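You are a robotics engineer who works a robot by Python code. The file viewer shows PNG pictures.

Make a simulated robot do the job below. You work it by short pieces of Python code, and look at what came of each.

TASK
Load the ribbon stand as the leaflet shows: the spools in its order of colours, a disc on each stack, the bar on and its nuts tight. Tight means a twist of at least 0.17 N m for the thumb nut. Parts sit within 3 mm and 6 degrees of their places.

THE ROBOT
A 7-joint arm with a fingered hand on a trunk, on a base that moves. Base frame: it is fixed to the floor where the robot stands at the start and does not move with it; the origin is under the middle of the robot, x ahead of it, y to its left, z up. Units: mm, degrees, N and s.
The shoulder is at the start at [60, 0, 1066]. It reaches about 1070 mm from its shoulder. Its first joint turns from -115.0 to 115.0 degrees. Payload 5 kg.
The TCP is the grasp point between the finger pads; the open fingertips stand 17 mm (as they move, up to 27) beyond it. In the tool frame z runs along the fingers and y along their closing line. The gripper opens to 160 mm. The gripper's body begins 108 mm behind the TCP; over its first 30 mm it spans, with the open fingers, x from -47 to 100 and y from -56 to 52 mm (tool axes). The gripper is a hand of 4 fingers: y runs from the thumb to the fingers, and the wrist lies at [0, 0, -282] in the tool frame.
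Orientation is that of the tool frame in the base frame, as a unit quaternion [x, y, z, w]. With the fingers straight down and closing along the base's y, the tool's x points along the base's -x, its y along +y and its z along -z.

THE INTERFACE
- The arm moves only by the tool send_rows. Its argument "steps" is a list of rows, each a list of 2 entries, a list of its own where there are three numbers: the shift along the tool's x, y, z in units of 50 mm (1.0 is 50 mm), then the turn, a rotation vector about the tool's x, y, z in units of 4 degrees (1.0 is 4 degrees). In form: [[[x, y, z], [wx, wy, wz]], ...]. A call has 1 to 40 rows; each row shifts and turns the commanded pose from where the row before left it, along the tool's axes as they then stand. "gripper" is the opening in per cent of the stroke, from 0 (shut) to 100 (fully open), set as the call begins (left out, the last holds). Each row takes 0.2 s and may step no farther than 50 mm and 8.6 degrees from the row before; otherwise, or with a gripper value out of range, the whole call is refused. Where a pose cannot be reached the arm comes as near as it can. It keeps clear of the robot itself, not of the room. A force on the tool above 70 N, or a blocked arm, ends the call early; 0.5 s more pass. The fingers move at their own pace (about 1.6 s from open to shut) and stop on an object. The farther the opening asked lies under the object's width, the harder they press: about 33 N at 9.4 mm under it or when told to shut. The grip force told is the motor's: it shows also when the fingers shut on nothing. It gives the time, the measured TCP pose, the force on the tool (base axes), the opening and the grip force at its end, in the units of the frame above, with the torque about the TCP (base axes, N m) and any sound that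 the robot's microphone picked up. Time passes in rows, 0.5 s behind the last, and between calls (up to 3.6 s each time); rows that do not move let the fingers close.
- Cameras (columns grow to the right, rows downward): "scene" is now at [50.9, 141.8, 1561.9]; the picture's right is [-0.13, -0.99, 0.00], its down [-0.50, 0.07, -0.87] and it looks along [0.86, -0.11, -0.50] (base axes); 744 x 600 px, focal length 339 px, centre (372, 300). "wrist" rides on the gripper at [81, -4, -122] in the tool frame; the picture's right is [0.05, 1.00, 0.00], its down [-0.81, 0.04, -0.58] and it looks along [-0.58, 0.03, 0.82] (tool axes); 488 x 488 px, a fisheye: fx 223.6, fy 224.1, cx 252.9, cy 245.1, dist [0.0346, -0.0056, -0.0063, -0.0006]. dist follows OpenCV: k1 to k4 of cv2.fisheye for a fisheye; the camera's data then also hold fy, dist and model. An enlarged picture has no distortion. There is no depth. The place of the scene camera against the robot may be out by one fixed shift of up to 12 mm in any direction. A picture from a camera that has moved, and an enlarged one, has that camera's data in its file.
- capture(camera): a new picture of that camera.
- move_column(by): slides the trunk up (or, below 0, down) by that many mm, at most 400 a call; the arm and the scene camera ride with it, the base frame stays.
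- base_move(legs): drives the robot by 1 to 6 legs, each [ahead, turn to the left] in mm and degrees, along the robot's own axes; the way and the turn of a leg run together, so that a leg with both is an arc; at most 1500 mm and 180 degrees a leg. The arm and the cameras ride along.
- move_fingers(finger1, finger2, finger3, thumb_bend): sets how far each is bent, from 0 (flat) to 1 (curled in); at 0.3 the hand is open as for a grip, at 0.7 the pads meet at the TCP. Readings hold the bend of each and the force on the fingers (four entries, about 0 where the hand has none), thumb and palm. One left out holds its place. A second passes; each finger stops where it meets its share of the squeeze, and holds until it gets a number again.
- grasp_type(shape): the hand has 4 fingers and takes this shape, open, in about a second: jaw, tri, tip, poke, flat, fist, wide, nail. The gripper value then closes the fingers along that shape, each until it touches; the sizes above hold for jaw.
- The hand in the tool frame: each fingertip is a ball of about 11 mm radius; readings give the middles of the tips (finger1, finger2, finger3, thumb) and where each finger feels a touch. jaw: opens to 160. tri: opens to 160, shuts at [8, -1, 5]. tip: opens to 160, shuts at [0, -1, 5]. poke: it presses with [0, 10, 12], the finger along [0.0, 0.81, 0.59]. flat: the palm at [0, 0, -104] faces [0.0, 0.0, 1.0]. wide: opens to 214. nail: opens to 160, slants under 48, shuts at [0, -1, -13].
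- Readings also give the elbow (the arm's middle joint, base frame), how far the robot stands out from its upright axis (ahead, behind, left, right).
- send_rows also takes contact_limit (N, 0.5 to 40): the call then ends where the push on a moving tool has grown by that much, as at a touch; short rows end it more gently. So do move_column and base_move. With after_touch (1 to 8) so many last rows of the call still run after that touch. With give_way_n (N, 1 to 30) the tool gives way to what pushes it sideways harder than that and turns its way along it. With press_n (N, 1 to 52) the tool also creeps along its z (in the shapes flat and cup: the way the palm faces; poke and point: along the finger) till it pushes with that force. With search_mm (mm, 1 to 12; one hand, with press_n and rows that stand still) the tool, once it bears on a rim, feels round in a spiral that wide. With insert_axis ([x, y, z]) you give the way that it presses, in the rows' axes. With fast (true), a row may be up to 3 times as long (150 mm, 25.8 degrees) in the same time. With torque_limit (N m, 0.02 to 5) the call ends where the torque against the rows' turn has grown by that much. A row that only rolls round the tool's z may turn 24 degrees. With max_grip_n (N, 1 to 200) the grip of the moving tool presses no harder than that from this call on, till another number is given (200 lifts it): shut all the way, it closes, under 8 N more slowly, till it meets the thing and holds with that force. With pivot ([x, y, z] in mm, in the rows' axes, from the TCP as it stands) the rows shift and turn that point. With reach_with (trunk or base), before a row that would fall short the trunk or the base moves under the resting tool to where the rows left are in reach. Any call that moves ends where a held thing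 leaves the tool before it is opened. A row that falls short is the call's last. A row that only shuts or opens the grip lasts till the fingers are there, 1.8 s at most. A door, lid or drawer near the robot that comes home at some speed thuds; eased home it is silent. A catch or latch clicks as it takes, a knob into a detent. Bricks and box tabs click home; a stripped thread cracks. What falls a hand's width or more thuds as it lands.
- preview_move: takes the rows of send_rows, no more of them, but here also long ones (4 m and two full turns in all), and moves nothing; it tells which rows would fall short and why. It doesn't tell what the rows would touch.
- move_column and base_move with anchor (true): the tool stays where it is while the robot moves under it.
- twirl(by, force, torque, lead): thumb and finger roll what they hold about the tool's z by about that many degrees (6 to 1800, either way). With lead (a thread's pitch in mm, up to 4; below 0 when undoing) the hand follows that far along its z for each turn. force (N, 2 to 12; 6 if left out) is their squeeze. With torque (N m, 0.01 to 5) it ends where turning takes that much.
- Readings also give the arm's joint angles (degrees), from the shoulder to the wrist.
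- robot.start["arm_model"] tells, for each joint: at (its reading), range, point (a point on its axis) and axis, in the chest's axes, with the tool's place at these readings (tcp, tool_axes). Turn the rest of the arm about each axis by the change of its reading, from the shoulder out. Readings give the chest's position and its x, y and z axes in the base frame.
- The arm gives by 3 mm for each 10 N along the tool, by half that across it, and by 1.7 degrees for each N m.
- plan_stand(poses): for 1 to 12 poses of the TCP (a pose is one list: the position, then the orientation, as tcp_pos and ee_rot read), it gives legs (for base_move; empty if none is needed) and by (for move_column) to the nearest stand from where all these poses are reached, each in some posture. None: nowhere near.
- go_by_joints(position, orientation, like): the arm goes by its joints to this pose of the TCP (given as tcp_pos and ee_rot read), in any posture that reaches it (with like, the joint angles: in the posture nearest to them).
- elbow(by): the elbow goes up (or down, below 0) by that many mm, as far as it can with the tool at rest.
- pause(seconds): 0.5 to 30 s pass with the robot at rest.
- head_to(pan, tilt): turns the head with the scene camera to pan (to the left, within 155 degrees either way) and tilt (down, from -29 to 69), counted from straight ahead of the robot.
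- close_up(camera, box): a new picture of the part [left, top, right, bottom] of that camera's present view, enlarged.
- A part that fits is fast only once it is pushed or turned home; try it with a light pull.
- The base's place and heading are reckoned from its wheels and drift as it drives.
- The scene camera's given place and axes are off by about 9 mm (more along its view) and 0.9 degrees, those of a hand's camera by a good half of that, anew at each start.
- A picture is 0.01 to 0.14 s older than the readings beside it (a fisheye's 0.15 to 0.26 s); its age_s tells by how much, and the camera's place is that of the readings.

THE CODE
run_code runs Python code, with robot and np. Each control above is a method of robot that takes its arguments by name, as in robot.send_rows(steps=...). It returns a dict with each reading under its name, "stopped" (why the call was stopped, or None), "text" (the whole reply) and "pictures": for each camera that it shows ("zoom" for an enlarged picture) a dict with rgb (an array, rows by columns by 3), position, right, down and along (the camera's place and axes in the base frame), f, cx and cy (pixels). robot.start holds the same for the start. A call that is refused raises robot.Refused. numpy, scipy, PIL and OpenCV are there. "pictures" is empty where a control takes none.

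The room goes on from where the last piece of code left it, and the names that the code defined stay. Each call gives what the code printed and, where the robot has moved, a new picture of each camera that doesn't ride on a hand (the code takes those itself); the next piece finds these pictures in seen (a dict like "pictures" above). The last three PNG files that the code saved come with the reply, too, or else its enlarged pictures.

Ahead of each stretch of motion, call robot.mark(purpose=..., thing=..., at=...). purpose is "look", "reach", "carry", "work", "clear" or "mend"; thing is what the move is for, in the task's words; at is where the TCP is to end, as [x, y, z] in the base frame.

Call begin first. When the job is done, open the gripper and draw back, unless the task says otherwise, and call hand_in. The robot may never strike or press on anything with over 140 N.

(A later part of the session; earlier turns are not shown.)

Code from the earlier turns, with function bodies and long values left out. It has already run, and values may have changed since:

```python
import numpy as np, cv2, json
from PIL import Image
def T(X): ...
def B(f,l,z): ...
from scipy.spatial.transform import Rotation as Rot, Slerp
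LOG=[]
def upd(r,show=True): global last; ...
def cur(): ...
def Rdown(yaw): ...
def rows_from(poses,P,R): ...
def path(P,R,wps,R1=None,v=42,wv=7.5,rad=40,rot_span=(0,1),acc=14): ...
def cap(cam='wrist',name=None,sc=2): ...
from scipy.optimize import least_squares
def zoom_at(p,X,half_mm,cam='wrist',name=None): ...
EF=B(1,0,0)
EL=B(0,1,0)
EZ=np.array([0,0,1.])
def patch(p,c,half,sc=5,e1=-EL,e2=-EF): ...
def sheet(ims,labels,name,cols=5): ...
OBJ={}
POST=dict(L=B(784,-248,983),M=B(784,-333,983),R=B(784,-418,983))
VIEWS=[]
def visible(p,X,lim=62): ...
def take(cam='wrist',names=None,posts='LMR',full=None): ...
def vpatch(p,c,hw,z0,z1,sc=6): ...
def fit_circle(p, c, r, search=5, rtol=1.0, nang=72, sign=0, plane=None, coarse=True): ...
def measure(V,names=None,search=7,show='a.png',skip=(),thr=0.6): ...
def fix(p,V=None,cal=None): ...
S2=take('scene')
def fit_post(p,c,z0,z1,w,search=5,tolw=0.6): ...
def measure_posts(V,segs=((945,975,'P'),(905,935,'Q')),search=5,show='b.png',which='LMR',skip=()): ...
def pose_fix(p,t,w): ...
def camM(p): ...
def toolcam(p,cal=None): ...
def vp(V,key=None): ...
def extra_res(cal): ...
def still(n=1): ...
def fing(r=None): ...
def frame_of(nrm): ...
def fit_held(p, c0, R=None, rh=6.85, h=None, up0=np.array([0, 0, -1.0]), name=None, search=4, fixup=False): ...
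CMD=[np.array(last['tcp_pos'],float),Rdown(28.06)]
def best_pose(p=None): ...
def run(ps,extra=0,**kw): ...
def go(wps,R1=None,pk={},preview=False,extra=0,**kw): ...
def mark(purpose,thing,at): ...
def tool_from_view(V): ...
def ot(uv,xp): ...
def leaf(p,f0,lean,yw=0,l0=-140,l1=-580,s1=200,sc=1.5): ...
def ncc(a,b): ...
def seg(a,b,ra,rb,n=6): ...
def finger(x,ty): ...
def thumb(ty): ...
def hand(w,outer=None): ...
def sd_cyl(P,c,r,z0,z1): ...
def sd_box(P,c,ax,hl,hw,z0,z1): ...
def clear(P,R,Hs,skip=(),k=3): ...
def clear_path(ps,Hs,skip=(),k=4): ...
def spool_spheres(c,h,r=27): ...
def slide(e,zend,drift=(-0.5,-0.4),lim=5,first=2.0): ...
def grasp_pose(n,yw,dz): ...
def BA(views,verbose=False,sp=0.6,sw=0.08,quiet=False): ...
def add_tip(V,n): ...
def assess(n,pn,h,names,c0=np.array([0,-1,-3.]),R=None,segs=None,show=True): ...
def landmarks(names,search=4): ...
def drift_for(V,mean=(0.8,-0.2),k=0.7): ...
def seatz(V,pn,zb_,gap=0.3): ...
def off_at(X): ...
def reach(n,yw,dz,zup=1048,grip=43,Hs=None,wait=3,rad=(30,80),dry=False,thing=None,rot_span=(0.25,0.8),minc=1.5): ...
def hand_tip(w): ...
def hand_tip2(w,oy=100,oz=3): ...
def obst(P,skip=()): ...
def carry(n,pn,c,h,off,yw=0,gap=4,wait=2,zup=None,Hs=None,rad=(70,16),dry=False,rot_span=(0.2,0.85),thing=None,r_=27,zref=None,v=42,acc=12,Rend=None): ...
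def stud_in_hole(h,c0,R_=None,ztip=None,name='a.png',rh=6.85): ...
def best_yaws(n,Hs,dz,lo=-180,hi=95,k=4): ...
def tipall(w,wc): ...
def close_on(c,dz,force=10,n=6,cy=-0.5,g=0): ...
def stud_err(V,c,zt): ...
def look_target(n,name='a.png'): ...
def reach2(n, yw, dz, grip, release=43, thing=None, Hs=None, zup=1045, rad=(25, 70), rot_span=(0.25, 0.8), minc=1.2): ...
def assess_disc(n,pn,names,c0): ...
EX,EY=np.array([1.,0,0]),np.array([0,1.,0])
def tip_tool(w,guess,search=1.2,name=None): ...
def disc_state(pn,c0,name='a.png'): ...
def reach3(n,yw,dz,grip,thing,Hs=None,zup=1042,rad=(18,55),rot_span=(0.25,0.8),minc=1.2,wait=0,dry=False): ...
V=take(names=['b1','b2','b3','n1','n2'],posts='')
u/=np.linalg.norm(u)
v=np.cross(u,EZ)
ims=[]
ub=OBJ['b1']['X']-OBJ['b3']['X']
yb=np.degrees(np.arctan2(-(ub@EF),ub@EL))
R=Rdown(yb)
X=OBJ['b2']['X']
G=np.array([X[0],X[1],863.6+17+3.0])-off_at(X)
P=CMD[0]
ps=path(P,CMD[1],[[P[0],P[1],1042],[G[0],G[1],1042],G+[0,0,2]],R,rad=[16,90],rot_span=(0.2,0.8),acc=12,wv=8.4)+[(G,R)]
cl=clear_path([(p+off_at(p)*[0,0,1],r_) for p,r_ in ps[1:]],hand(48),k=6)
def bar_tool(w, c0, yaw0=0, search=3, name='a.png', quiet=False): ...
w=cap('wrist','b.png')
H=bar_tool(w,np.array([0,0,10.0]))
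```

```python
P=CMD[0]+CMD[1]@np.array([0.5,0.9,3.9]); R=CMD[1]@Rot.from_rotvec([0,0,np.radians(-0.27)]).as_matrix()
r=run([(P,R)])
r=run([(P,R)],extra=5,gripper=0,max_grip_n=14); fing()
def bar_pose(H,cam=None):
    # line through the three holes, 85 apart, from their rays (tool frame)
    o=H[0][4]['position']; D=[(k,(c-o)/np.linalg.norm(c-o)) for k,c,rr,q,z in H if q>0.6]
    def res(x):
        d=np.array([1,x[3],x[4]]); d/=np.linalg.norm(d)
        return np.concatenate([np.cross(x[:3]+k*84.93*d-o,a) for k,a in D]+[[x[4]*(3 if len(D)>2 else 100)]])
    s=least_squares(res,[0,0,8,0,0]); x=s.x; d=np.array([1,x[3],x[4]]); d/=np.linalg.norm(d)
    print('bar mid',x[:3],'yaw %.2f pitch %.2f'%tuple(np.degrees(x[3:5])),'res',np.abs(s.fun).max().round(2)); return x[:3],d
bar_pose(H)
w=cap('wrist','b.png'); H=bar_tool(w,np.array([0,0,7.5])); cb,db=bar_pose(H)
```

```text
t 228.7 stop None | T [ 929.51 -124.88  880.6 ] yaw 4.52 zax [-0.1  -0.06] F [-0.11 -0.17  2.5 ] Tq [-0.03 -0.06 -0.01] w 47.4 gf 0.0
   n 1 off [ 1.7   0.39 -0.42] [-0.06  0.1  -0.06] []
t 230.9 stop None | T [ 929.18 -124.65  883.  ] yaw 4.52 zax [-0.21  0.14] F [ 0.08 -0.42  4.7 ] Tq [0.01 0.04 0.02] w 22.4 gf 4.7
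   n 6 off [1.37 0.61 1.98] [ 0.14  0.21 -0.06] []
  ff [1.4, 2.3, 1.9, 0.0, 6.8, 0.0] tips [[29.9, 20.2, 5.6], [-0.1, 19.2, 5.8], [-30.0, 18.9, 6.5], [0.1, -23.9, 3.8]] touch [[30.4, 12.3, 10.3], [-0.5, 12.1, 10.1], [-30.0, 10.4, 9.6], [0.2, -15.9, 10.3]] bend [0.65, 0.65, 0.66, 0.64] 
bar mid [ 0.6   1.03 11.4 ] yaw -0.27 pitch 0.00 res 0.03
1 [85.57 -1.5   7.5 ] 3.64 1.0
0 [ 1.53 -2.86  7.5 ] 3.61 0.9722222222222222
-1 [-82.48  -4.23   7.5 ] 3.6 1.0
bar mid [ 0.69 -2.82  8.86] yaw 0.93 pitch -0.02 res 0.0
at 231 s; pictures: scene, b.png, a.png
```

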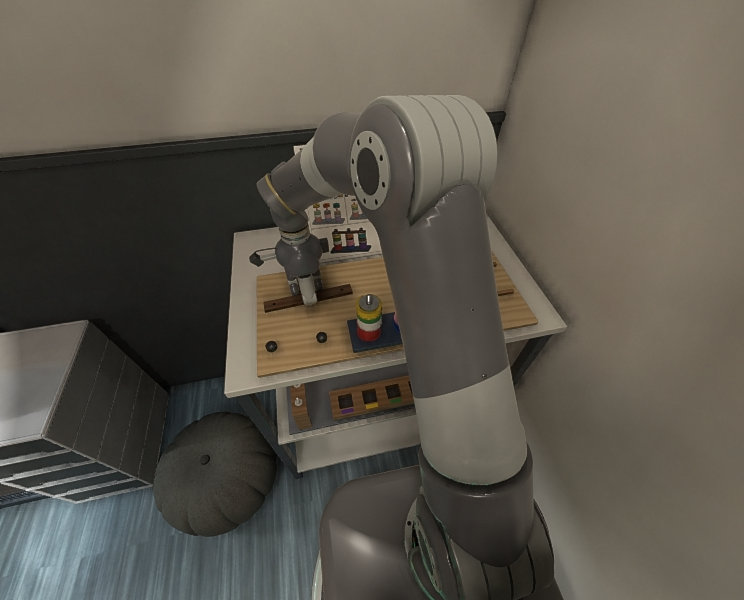

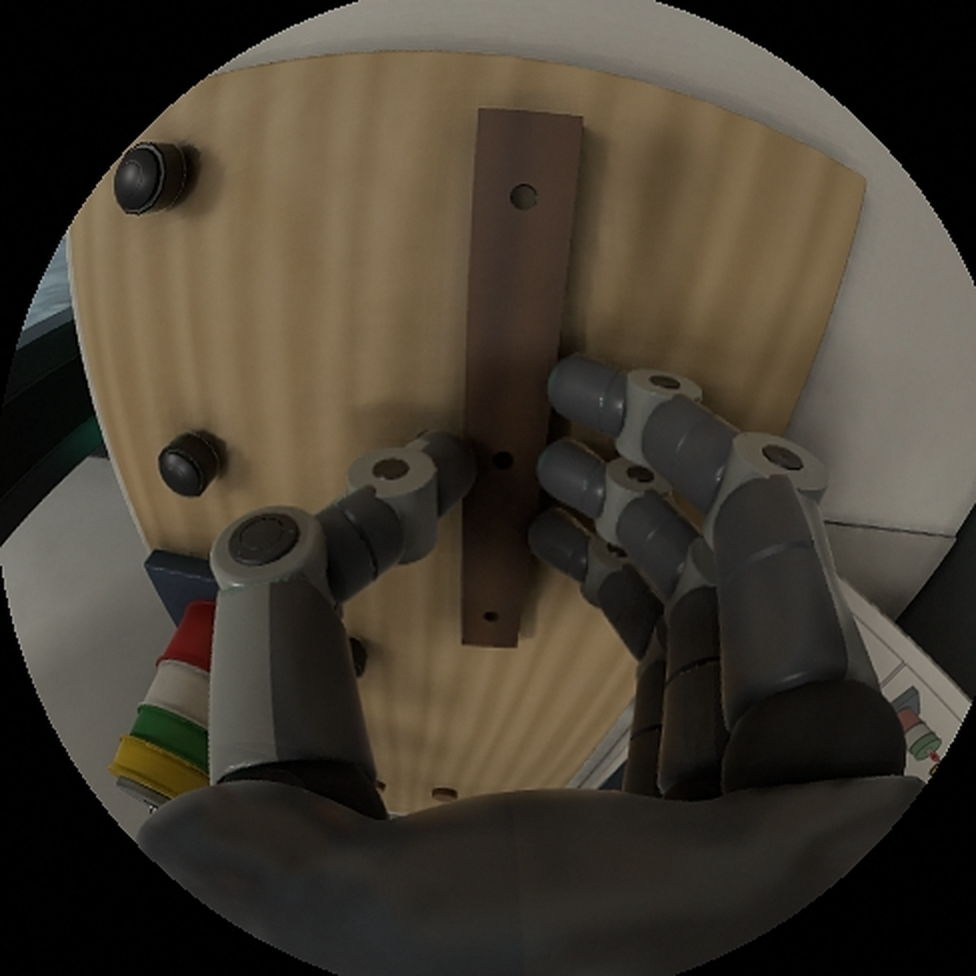

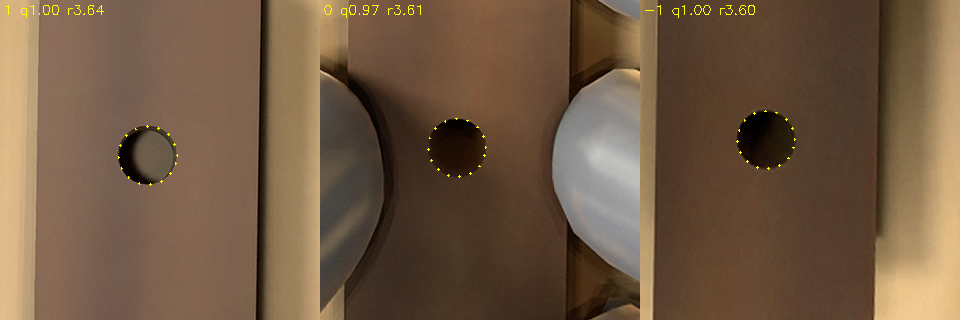

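```python
for L_ in LOG[-3:]:
    print(L_['text']); print()
z=zoom_at(toolcam(w),[30,18,8],26,'wrist'); Image.fromarray((255*(z['rgb']/255.)**0.6).astype('u1')).resize((732,732),Image.LANCZOS).save('a.png')
z=zoom_at(toolcam(w),[0,-22,8],26,'wrist'); Image.fromarray((255*(z['rgb']/255.)**0.6).astype('u1')).resize((732,732),Image.LANCZOS).save('b.png')
s=cap('scene'); z=zoom_at(pose_fix(s,S2['d'][:3],S2['d'][3:]),OBJ['b2']['X'],50,'scene','c.png')
```

```text
clock: 228.1
tcp_pos: [835.9, 421.6, 884.6]
ee_rot: [0.436, 0.9, -0.001, -0.002]
wrist_force: [-0.5, -0.8, 0.7]
wrist_torque: [-0.01, 0.02, -0.03]
gripper_width: 47.3
gripper_force: 0.1
shape: jaw
bend: [0.58, 0.58, 0.58, 0.58]
finger forces: [0.0, 0.0, 0.0, 0.0, 0.1, 0.1]
fingertips: [[30.7, 33.9, 6.4], [-0.2, 34.5, 6.0], [-30.1, 34.0, 5.7], [-0.3, -36.0, 3.9]]
joint angles: [-4.7, 33.3, 16.9, 95.0, -28.1, 62.7, 3.4]
elbow: [658.1, 130.8, 1368.4]
joints allow a turn about the tool's z of: [280.0, -190.0]
trunk travel left (down, up): [-675.0, 315.0]
robot x, y, heading: [420.5, -55.7, 33.1]
stands out: [693.0, 302.0, 345.0, 345.0]
chest position: [419.3, -56.5, 1066.2]
chest axes: [[0.8385, 0.5449, -0.0001], [-0.5449, 0.8385, -0.0001], [0.0, 0.0001, 1.0]]
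head pan, tilt: [-12.1, 50.0]

clock: 228.7
tcp_pos: [837.5, 422.1, 880.6]
ee_rot: [0.431, 0.902, -0.001, 0.0]
wrist_force: [0.0, -0.2, 2.5]
wrist_torque: [0.01, -0.07, -0.01]
gripper_width: 47.4
gripper_force: 0.0
shape: jaw
bend: [0.58, 0.58, 0.58, 0.58]
finger forces: [0.0, 0.9, 1.8, 0.1, 0.1, 0.1]
fingertips: [[30.7, 33.9, 6.4], [-0.2, 34.5, 6.0], [-30.1, 34.0, 5.7], [-0.3, -36.0, 3.9]]
touch: [-, [-1.5, 32.7, 18.1], [-31.7, 33.5, 18.2], -]
joint angles: [-4.7, 33.7, 16.9, 94.9, -28.2, 62.3, 3.1]
elbow: [659.7, 134.7, 1368.3]
joints allow a turn about the tool's z of: [280.0, -190.0]
trunk travel left (down, up): [-675.0, 315.0]
robot x, y, heading: [420.5, -55.7, 33.1]
stands out: [694.0, 302.0, 345.0, 345.0]
chest position: [419.2, -56.7, 1066.3]
chest axes: [[0.8385, 0.5449, 0.0002], [-0.5449, 0.8385, 0.0], [-0.0002, -0.0001, 1.0]]
head pan, tilt: [-12.1, 50.0]

clock: 230.9
tcp_pos: [837.1, 422.1, 883.0]
ee_rot: [0.431, 0.902, -0.001, -0.002]
wrist_force: [0.3, -0.3, 4.7]
mean force: [0.1, 0.1, 2.29]
wrist_torque: [-0.02, 0.04, 0.02]
gripper_width: 22.4
gripper_force: 4.7
shape: jaw
bend: [0.65, 0.65, 0.66, 0.64]
finger forces: [1.4, 2.3, 1.9, 0.0, 6.8, 0.0]
fingertips: [[29.9, 20.2, 5.6], [-0.1, 19.2, 5.8], [-30.0, 18.9, 6.5], [0.1, -23.9, 3.8]]
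touch: [[30.4, 12.3, 10.3], [-0.5, 12.1, 10.1], [-30.0, 10.4, 9.6], [0.2, -15.9, 10.3]]
joint angles: [-4.7, 33.7, 16.9, 94.7, -28.2, 62.7, 2.9]
elbow: [659.7, 134.7, 1368.3]
joints allow a turn about the tool's z of: [280.0, -190.0]
trunk travel left (down, up): [-675.0, 315.0]
robot x, y, heading: [420.5, -55.7, 33.1]
stands out: [685.0, 302.0, 345.0, 345.0]
chest position: [419.1, -56.8, 1066.2]
chest axes: [[0.8385, 0.5449, 0.0002], [-0.5449, 0.8385, 0.0], [-0.0002, -0.0001, 1.0]]
head pan, tilt: [-12.1, 50.0]
at 231 s; pictures: a.png, b.png, c.png
```

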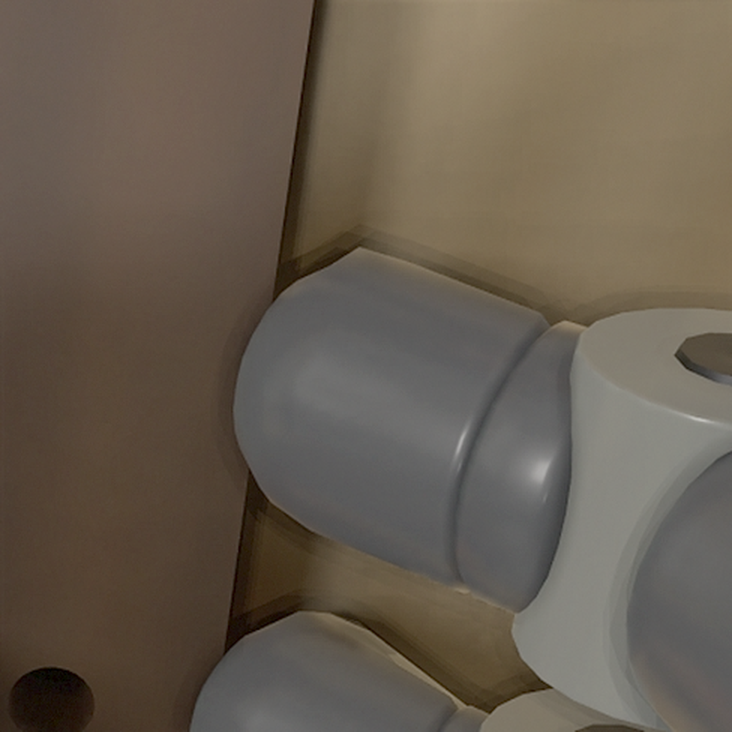

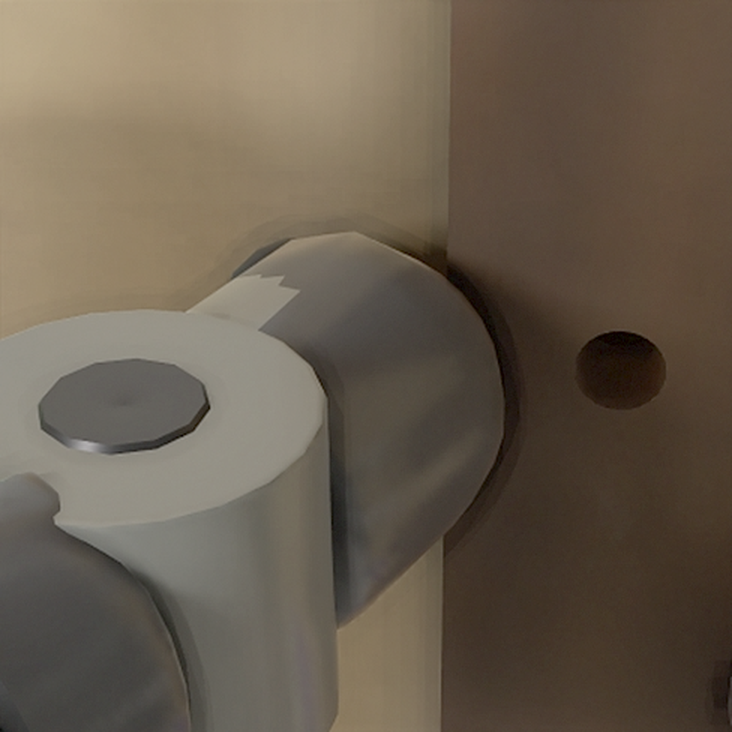

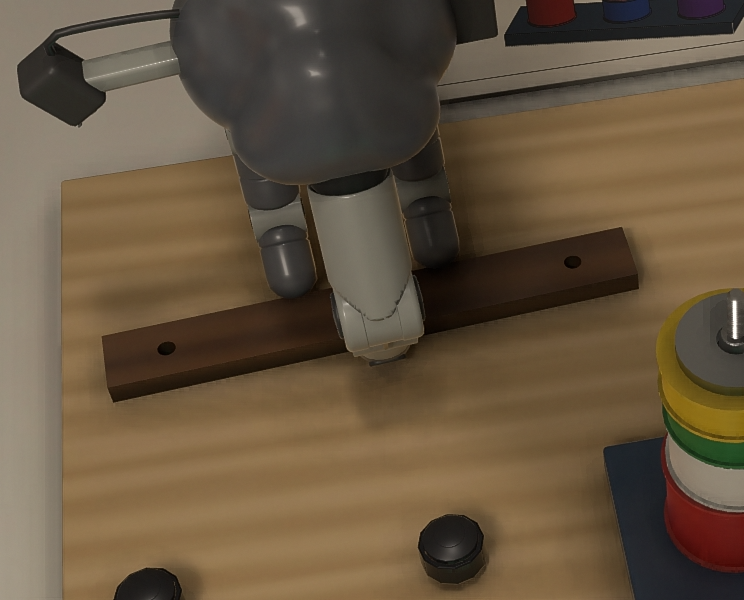

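```python
Rv=CMD[1]@Rot.from_rotvec([0,0,np.radians(0.9)]).as_matrix()
RT=Rot.from_rotvec([np.radians(-3.5),0,0]).as_matrix()
R=Rv@RT; P=CMD[0]+CMD[1]@np.array([0.3,-1.9,2.1])
mark('mend','bar',P)
r=run([(CMD[0].copy(),CMD[1].copy()),(P,R)],gripper=24); fing()
```

```text
t 233.4 stop None | T [ 929.39 -125.41  881.3 ] yaw 3.60 zax [3.23 0.12] F [-0.86 -0.38  8.7 ] Tq [-0.    0.24  0.  ] w 38.8 gf 0.0
   n 2 off [ 3.5  -0.29  2.38] [-0.1   0.26 -0.08] []
  ff [0.0, 0.0, 0.0, 0.0, 8.1, 0.1] tips [[30.2, 29.0, 6.4], [0.0, 29.8, 5.1], [-30.0, 29.3, 6.3], [-0.3, -31.6, 3.0]] touch [None, None, None, [0.5, -33.8, 17.2]] bend [0.61, 0.6, 0.61, 0.6]
at 233 s; pictures: scene
```

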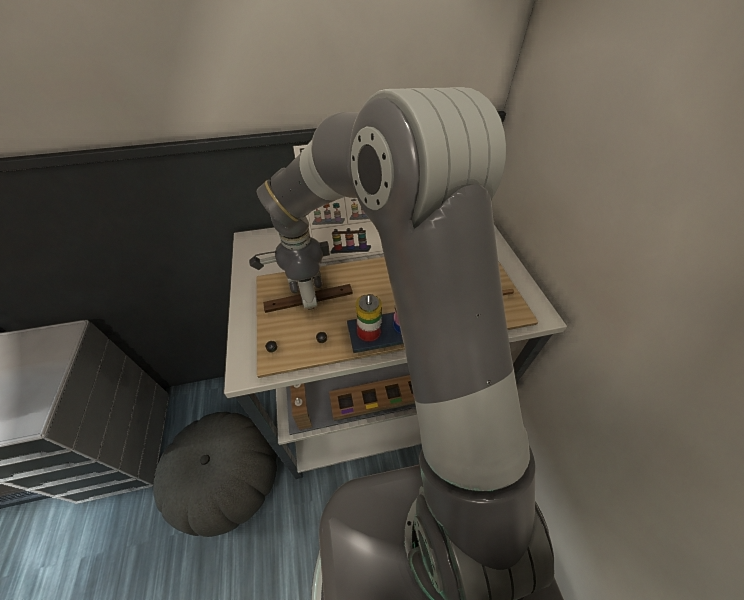

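```python
RT=Rot.from_rotvec([np.radians(-1.0),0,0]).as_matrix()
R=Rv@RT; P=CMD[0]+[0,0,-0.7]
r=run([(P,R)]); fing()
mark('reach','bar',P)
r=run([(P,R)],extra=7,gripper=0,max_grip_n=12); fing()
w=cap('wrist','b.png'); H=bar_tool(w,np.array([0,-1,8.0])); cb,db=bar_pose(H)
```

```text
t 234.2 stop None | T [ 927.52 -126.19  881.2 ] yaw 3.65 zax [0.77 0.04] F [ 1.98 -1.72  6.5 ] Tq [-0.08  0.19  0.07] w 36.6 gf 0.0
   n 1 off [ 1.64 -1.07  2.98] [-0.02  0.23 -0.03] []
  ff [0.0, 0.0, 0.1, 0.0, 6.4, 0.0] tips [[30.2, 29.0, 6.4], [0.0, 29.8, 5.1], [-30.0, 29.3, 6.3], [-0.3, -30.4, 4.3]] touch [None, None, None, [0.7, -33.6, 18.0]] bend [0.61, 0.6, 0.61, 0.61] 
t 236.8 stop None | T [ 928.2 -125.2  882.2] yaw 3.65 zax [ 0.47 -0.13] F [-3.89 -0.37  5.6 ] Tq [-0.02  0.21  0.  ] w 22.3 gf 4.4
   n 8 off [ 2.31 -0.08  3.98] [-0.19  0.53 -0.03] []
  ff [1.3, 1.7, 1.7, 0.0, 10.2, 0.0] tips [[30.0, 21.6, 6.2], [-0.6, 19.3, 5.9], [-29.7, 20.3, 5.6], [-0.2, -26.3, 3.8]] touch [[29.9, 12.6, 8.7], [-0.1, 11.9, 8.7], [-29.8, 10.6, 9.4], [0.0, -22.2, 13.7]] bend [0.65, 0.65, 0.65, 0.64] 
1 [85.   -2.14  8.  ] 3.66 1.0
0 [ 0.27 -2.88  8.  ] 3.61 0.9583333333333334
-1 [-84.1   -3.74   8.  ] 3.61 1.0
bar mid [ 0.07 -2.91  8.32] yaw 0.54 pitch -0.18 res 0.04
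at 237 s; pictures: scene, b.png, a.png
```

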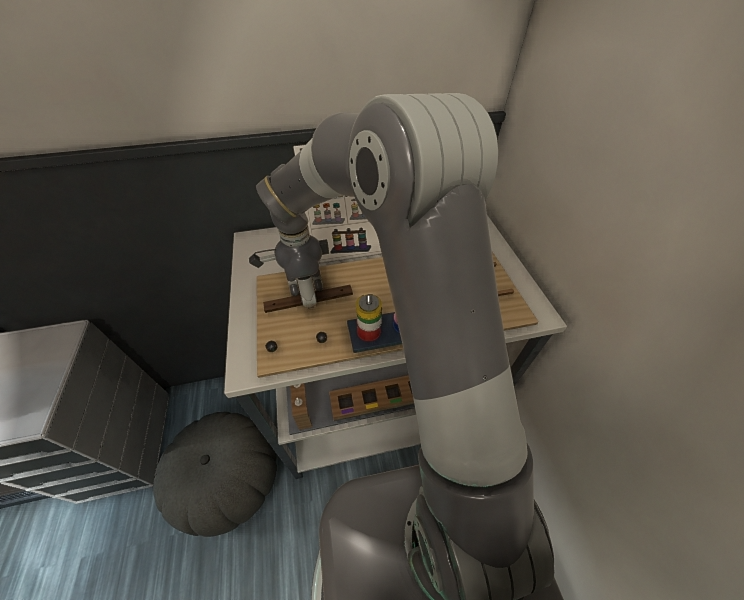

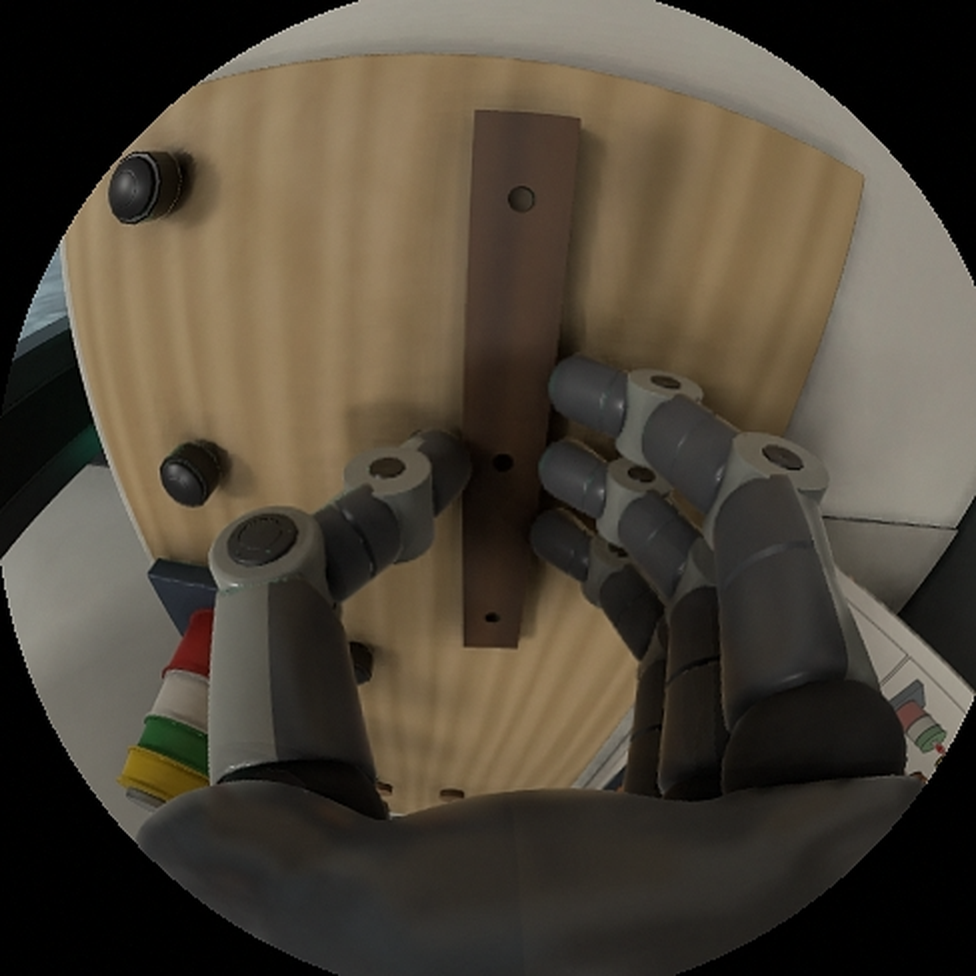

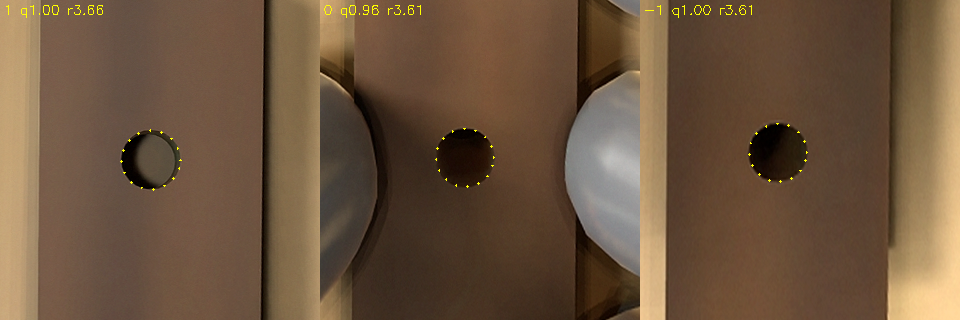

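```python
P=CMD[0].copy(); R=CMD[1].copy()
mark('carry','bar onto the three posts',np.r_[POST['M'][:2],1003])
r=run([(P+[0,0,5],R),(P+[0,0,12],R)],extra=1); fing()
w=cap('wrist','b.png'); H=bar_tool(w,np.array([0,-2,8.3]),0.5); cb,db=bar_pose(H)
r=upd(robot.pause(seconds=1.5)); fing()
w=cap('wrist','b.png'); H=bar_tool(w,cb,0.5); cb,db=bar_pose(H)
```

```text
t 237.9 stop stopped in row 3: the held thing left the tool; the commanded pose is now the measured one | T [ 928.79 -124.15  890.8 ] yaw 3.55 zax [0.77 0.04] F [0.67 0.63 0.2 ] Tq [-0.03  0.01  0.  ] w 6.0 gf 0.0
   vs aim [2.91 0.97 0.58]
   n 3 off [0. 0. 0.] [0. 0. 0.] []
  ff [0.1, 0.1, 0.0, 0.1, 0.0, 0.0] tips [[30.2, 13.3, 6.9], [-0.1, 14.3, 6.4], [-30.0, 14.2, 7.3], [-0.8, -16.9, 3.4]] touch None bend [0.68, 0.68, 0.68, 0.68] 
1 [84.94 -2.36  8.3 ] 3.46 1.0
0 [-2.9  -0.88  8.3 ] 4.03 0.4305555555555556
-1 [-84.54  -1.58   8.3 ] 3.34 0.4305555555555556
bar mid [0.03 0.02 8.  ] yaw -1.62 pitch 0.00 res 0.0
t 239.6 stop None | T [ 928.63 -124.04  891.1 ] yaw 3.55 zax [ 0.72 -0.12] F [-0.36  0.36  1.4 ] Tq [-0.04  0.03 -0.02] w 1.9 gf 11.8
  ff [3.5, 3.8, 4.1, 0.1, 11.6, 0.0] tips [[29.5, 11.9, 7.5], [-0.8, 12.2, 7.2], [-30.0, 11.6, 6.1], [0.0, -16.2, 4.5]] touch [[30.9, 9.2, 18.0], [0.8, 9.4, 19.2], [-28.3, 10.3, 18.8], [-1.4, -17.9, 18.9]] bend [0.69, 0.69, 0.69, 0.69] 
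1 [85.05 -2.38  8.  ] 4.12 0.3055555555555556
0 [ 3.18 -1.31  8.  ] 3.15 0.3888888888888889
-1 [-82.8    0.44   8.  ] 3.37 0.5694444444444444
bar mid [0. 0. 8.] yaw 0.00 pitch 0.00 res 0.0
at 240 s; pictures: scene, b.png, a.png
```

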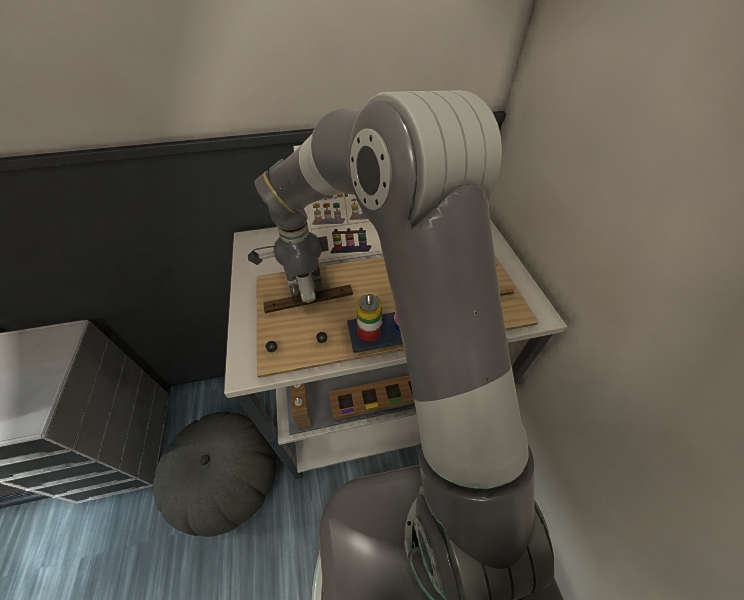

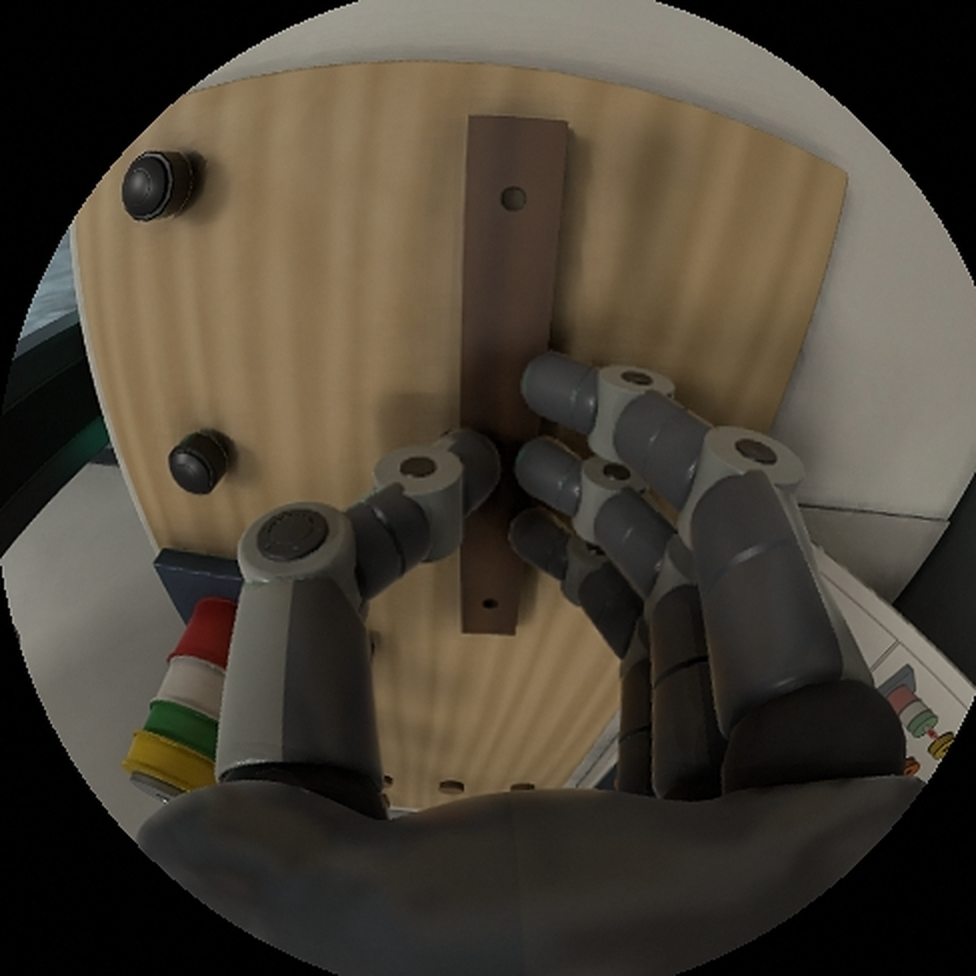

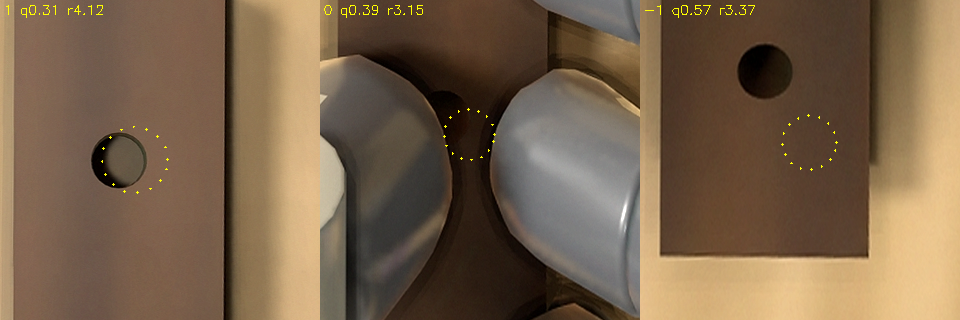

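```python
w=cap('wrist'); H=bar_tool(w,np.array([0,-3.5,18.0]),0.5); cb,db=bar_pose([h for h in H if h[0]!=0])
Pt,Rt=best_pose(w); Xb=Pt+Rt@cb; ub=Rt@db; yb=np.degrees(np.arctan2(-(ub@EF),ub@EL)); print('bar',T(Xb),yb)
Xb[2]=873.6; ub[2]=0; ub/=np.linalg.norm(ub)
for k,n in ((1,'b1'),(0,'b2'),(-1,'b3')):
    OBJ[n]['X']=Xb+k*85*ub
    for V in VIEWS: V.get('m',{}).pop(n,None)
R=Rdown(yb); P=Xb+R[:,1]*1.0-off_at(Xb); P[2]=905
mark('mend','bar',P)
r=run([((CMD[0]+P)/2+[0,0,2],R),(P,R)],gripper=20)
r=upd(robot.grasp_type(shape='nail')); fing(); print(r['text'])
w=cap('wrist','b.png')
```

```text
1 [85.21 -4.11 18.  ] 3.72 1.0
0 [ 0.03 -4.33 18.  ] 3.13 0.6944444444444444
-1 [-85.86  -4.92  18.  ] 3.66 1.0
bar mid [ 0.25 -4.53 17.  ] yaw 0.27 pitch 0.00 res 0.0
bar [ 923.81 -124.59  872.99] 3.264329221711824
t 240.5 stop None | T [ 922.51 -125.18  902.9 ] yaw 3.14 zax [-0.01  0.26] F [ 0.92  0.46 -0.2 ] Tq [-0.02 -0.01  0.01] w 30.6 gf 0.1
   n 2 off [-0.86  0.17 -2.1 ] [ 0.26  0.01 -0.13] []
t 241.4 stop None | T [ 922.51 -125.18  902.8 ] yaw 3.14 zax [-0.01  0.26] F [ 0.83  0.16 -0.4 ] Tq [ 0.    0.02 -0.01] w 160.1 gf 0.1
  ff [0.0, 0.0, 0.1, 0.0, 0.0, 0.0] tips [[29.8, 121.8, -11.9], [-0.8, 90.2, 6.7], [-30.0, 114.3, -7.1], [0.3, -89.2, 6.9]] touch None bend [0.04, 0.3, 0.11, 0.31] 
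clock: 241.4
tcp_pos: [831.9, 417.9, 902.8]
ee_rot: [0.442, 0.897, 0.001, -0.002]
wrist_force: [0.6, 0.6, -0.4]
wrist_torque: [-0.01, 0.02, -0.01]
gripper_width: 160.1
gripper_force: 0.1
shape: nail
bend: [0.04, 0.3, 0.11, 0.31]
finger forces: [0.0, 0.0, 0.1, 0.0, 0.0, 0.0]
fingertips: [[29.8, 121.8, -11.9], [-0.8, 90.2, 6.7], [-30.0, 114.3, -7.1], [0.3, -89.2, 6.9]]
joint angles: [-4.8, 31.1, 16.8, 95.4, -27.8, 64.6, 3.2]
elbow: [643.3, 127.8, 1377.1]
trunk travel left (down, up): [-675.0, 315.0]
robot x, y, heading: [420.5, -55.7, 33.1]
stands out: [739.0, 302.0, 345.0, 345.0]
chest position: [419.4, -57.4, 1066.9]
chest axes: [[0.8385, 0.5449, -0.0001], [-0.5449, 0.8385, -0.0001], [0.0, 0.0001, 1.0]]
head pan, tilt: [-12.1, 50.0]
at 241 s; pictures: scene, a.png, b.png
```

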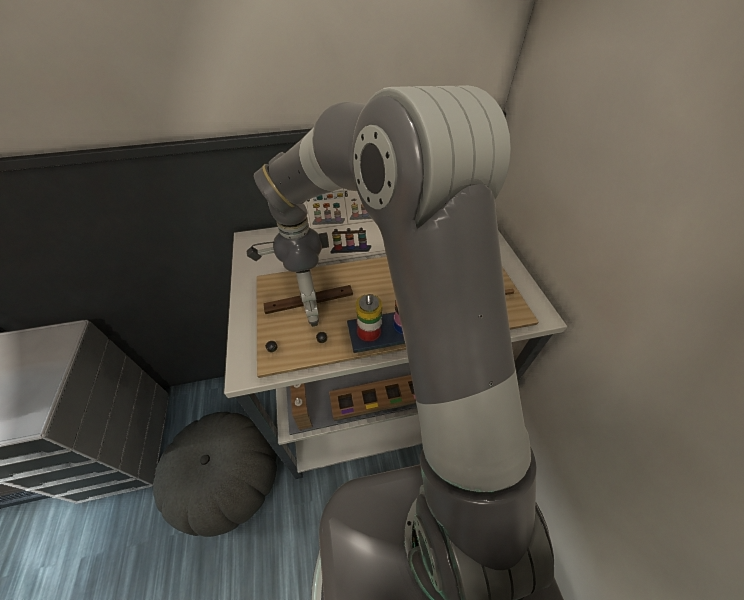

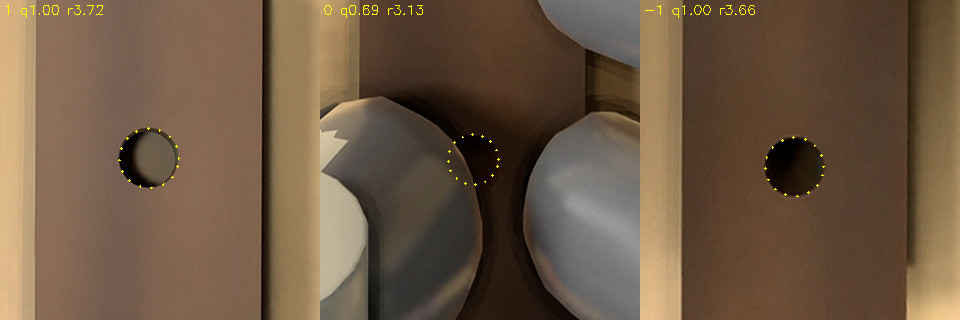

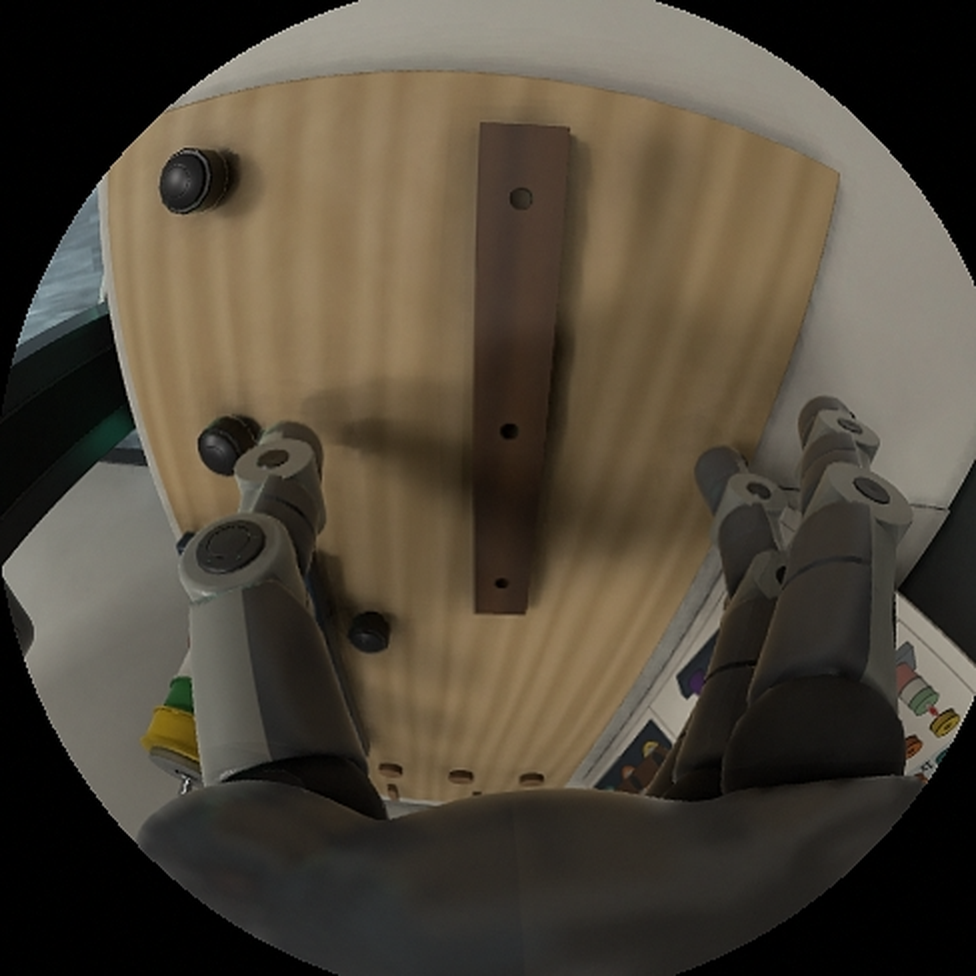

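```python
P=CMD[0].copy(); R=CMD[1].copy()
mark('mend','bar',P-[0,0,28])
r=run([(P-[0,0,z],R) for z in (1,3,5,8,11,13,14)],extra=1,gripper=24); fing(); print(r['text'])
w=cap('wrist','b.png'); H=bar_tool(w,np.array([0,-0.5,15.5]),0,name='c.png'); cb,db=bar_pose(H)
z=zoom_at(toolcam(w),[0,0,4],45,'wrist'); Image.fromarray((255*(z['rgb']/255.)**0.6).astype('u1')).resize((976,976),Image.LANCZOS).save('a.png')
```

```text
t 243.5 stop None | T [ 922.73 -125.57  891.  ] yaw 3.14 zax [-0.01  0.26] F [ 0.13 -0.33  0.3 ] Tq [-0.01  0.01 -0.02] w 49.0 gf 5.2
   n 8 off [-0.64 -0.22  0.  ] [ 0.26  0.01 -0.13] []
  ff [0.0, 0.0, 0.1, 0.0, 0.1, 0.1] tips [[29.9, 124.7, -13.8], [0.0, 30.4, -11.6], [-30.0, 123.3, -13.0], [0.0, -38.3, -8.9]] touch None bend [0.02, 0.65, 0.02, 0.94] 
clock: 243.5
tcp_pos: [832.3, 417.7, 891.0]
ee_rot: [0.442, 0.897, 0.001, -0.002]
wrist_force: [0.3, -0.2, 0.3]
wrist_torque: [-0.01, 0.0, -0.02]
gripper_width: 49.0
gripper_force: 5.2
shape: nail
bend: [0.02, 0.65, 0.02, 0.94]
finger forces: [0.0, 0.0, 0.1, 0.0, 0.1, 0.1]
fingertips: [[29.9, 124.7, -13.8], [0.0, 30.4, -11.6], [-30.0, 123.3, -13.0], [0.0, -38.3, -8.9]]
joint angles: [-5.0, 32.2, 16.6, 95.8, -27.7, 62.9, 4.0]
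elbow: [650.4, 131.8, 1373.5]
joints allow a turn about the tool's z of: [280.0, -190.0]
trunk travel left (down, up): [-675.0, 315.0]
robot x, y, heading: [420.5, -55.7, 33.1]
stands out: [745.0, 302.0, 345.0, 345.0]
chest position: [419.4, -57.4, 1066.9]
chest axes: [[0.8385, 0.5449, -0.0001], [-0.5449, 0.8385, -0.0001], [0.0, 0.0001, 1.0]]
head pan, tilt: [-12.1, 50.0]
1 [85.33 -2.   15.5 ] 3.65 1.0
0 [ 1.42 -0.99 15.5 ] 3.59 1.0
-1 [-82.48   0.08  15.5 ] 3.59 1.0
bar mid [ 0.45 -0.9  17.18] yaw -0.71 pitch -0.00 res 0.01
at 244 s; pictures: scene, b.png, c.png, a.png
```

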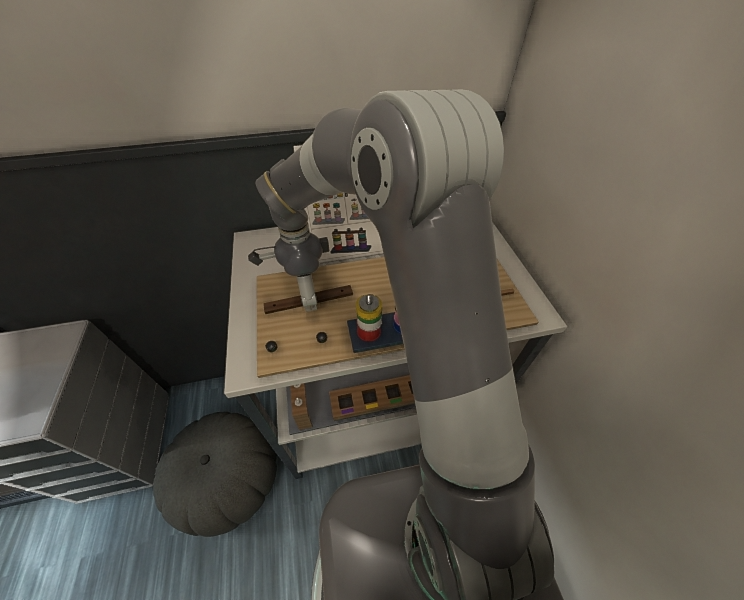

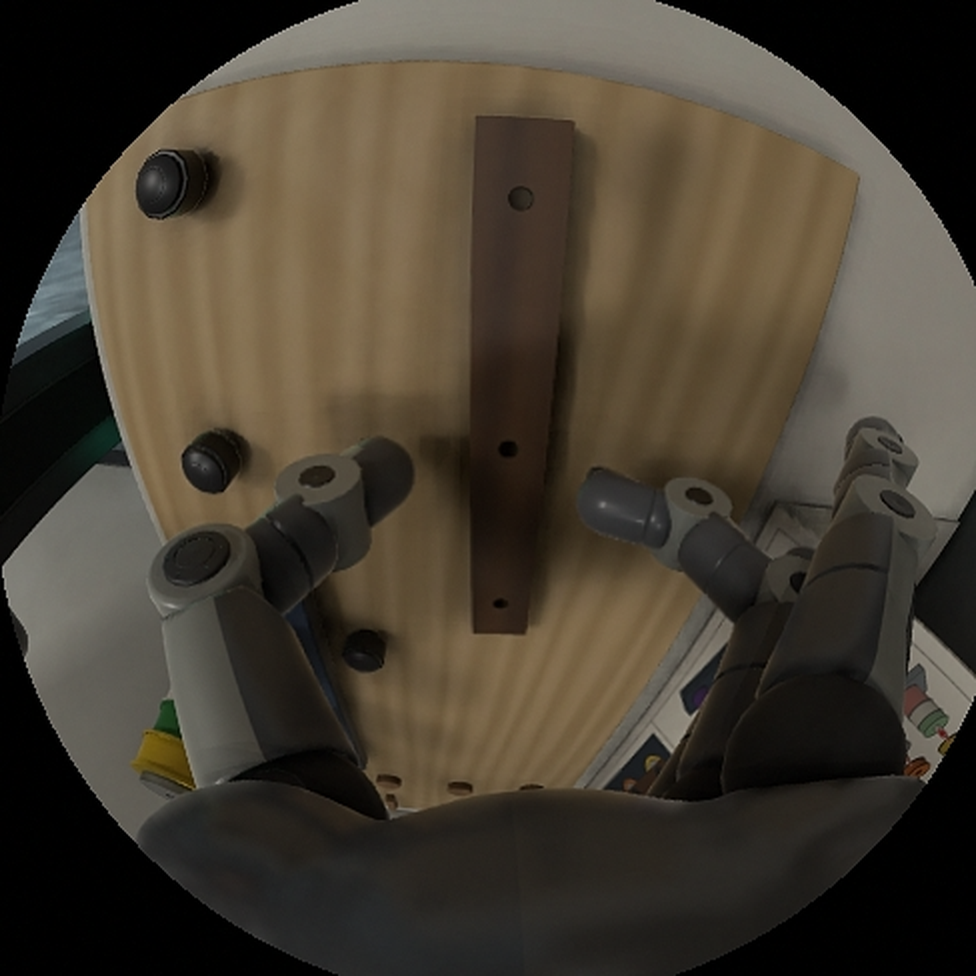

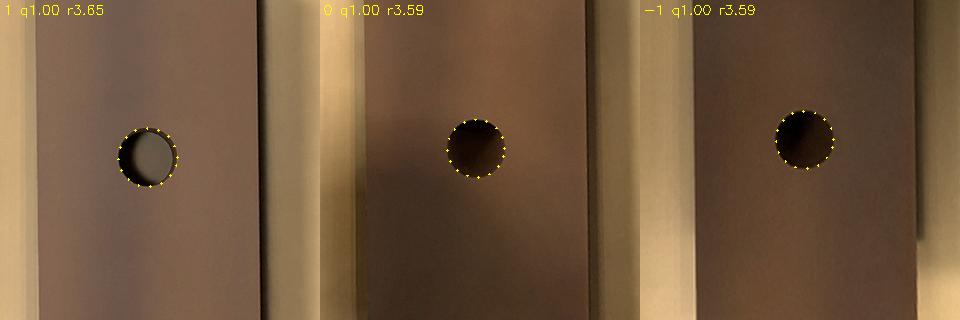

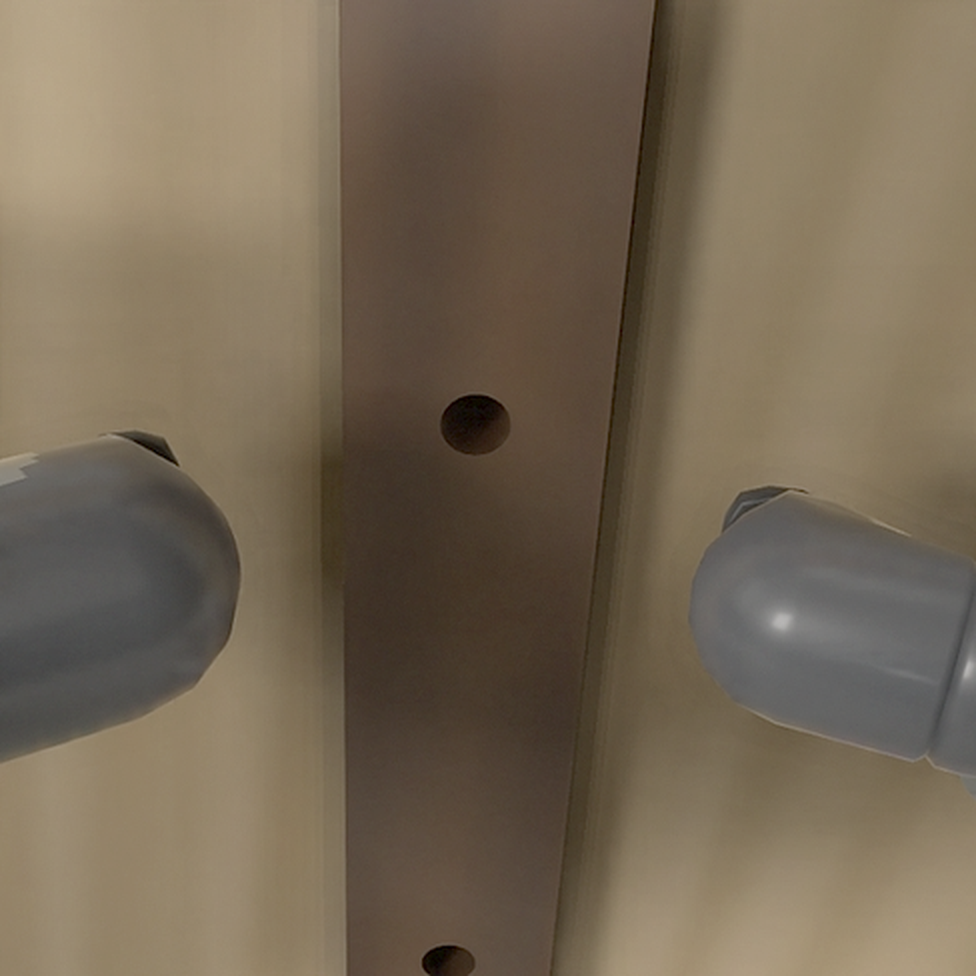

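```python
r=upd(robot.pause(seconds=0.5)); fing()
w=cap('wrist','b.png')
z=zoom_at(toolcam(w),[0,0,-4],36,'wrist'); Image.fromarray((255*(z['rgb']/255.)**0.6).astype('u1')).resize((976,976),Image.LANCZOS).save('a.png')
s=cap('scene'); z=zoom_at(pose_fix(s,S2['d'][:3],S2['d'][3:]),OBJ['b2']['X']+B(40,0,10),70,'scene','c.png')
```

```text
t 244.3 stop None | T [ 922.73 -125.57  891.  ] yaw 3.14 zax [-0.01  0.26] F [-0.98 -0.54  0.1 ] Tq [-0.01 -0.    0.02] w 39.6 gf 0.0
  ff [0.0, 0.1, 0.1, 0.0, 0.0, 0.1] tips [[29.9, 125.3, -14.0], [0.0, 30.4, -11.6], [-30.0, 123.3, -13.0], [0.3, -32.7, -13.5]] touch None bend [0.01, 0.65, 0.02, 0.5]
at 244 s; pictures: scene, b.png, a.png, c.png
```

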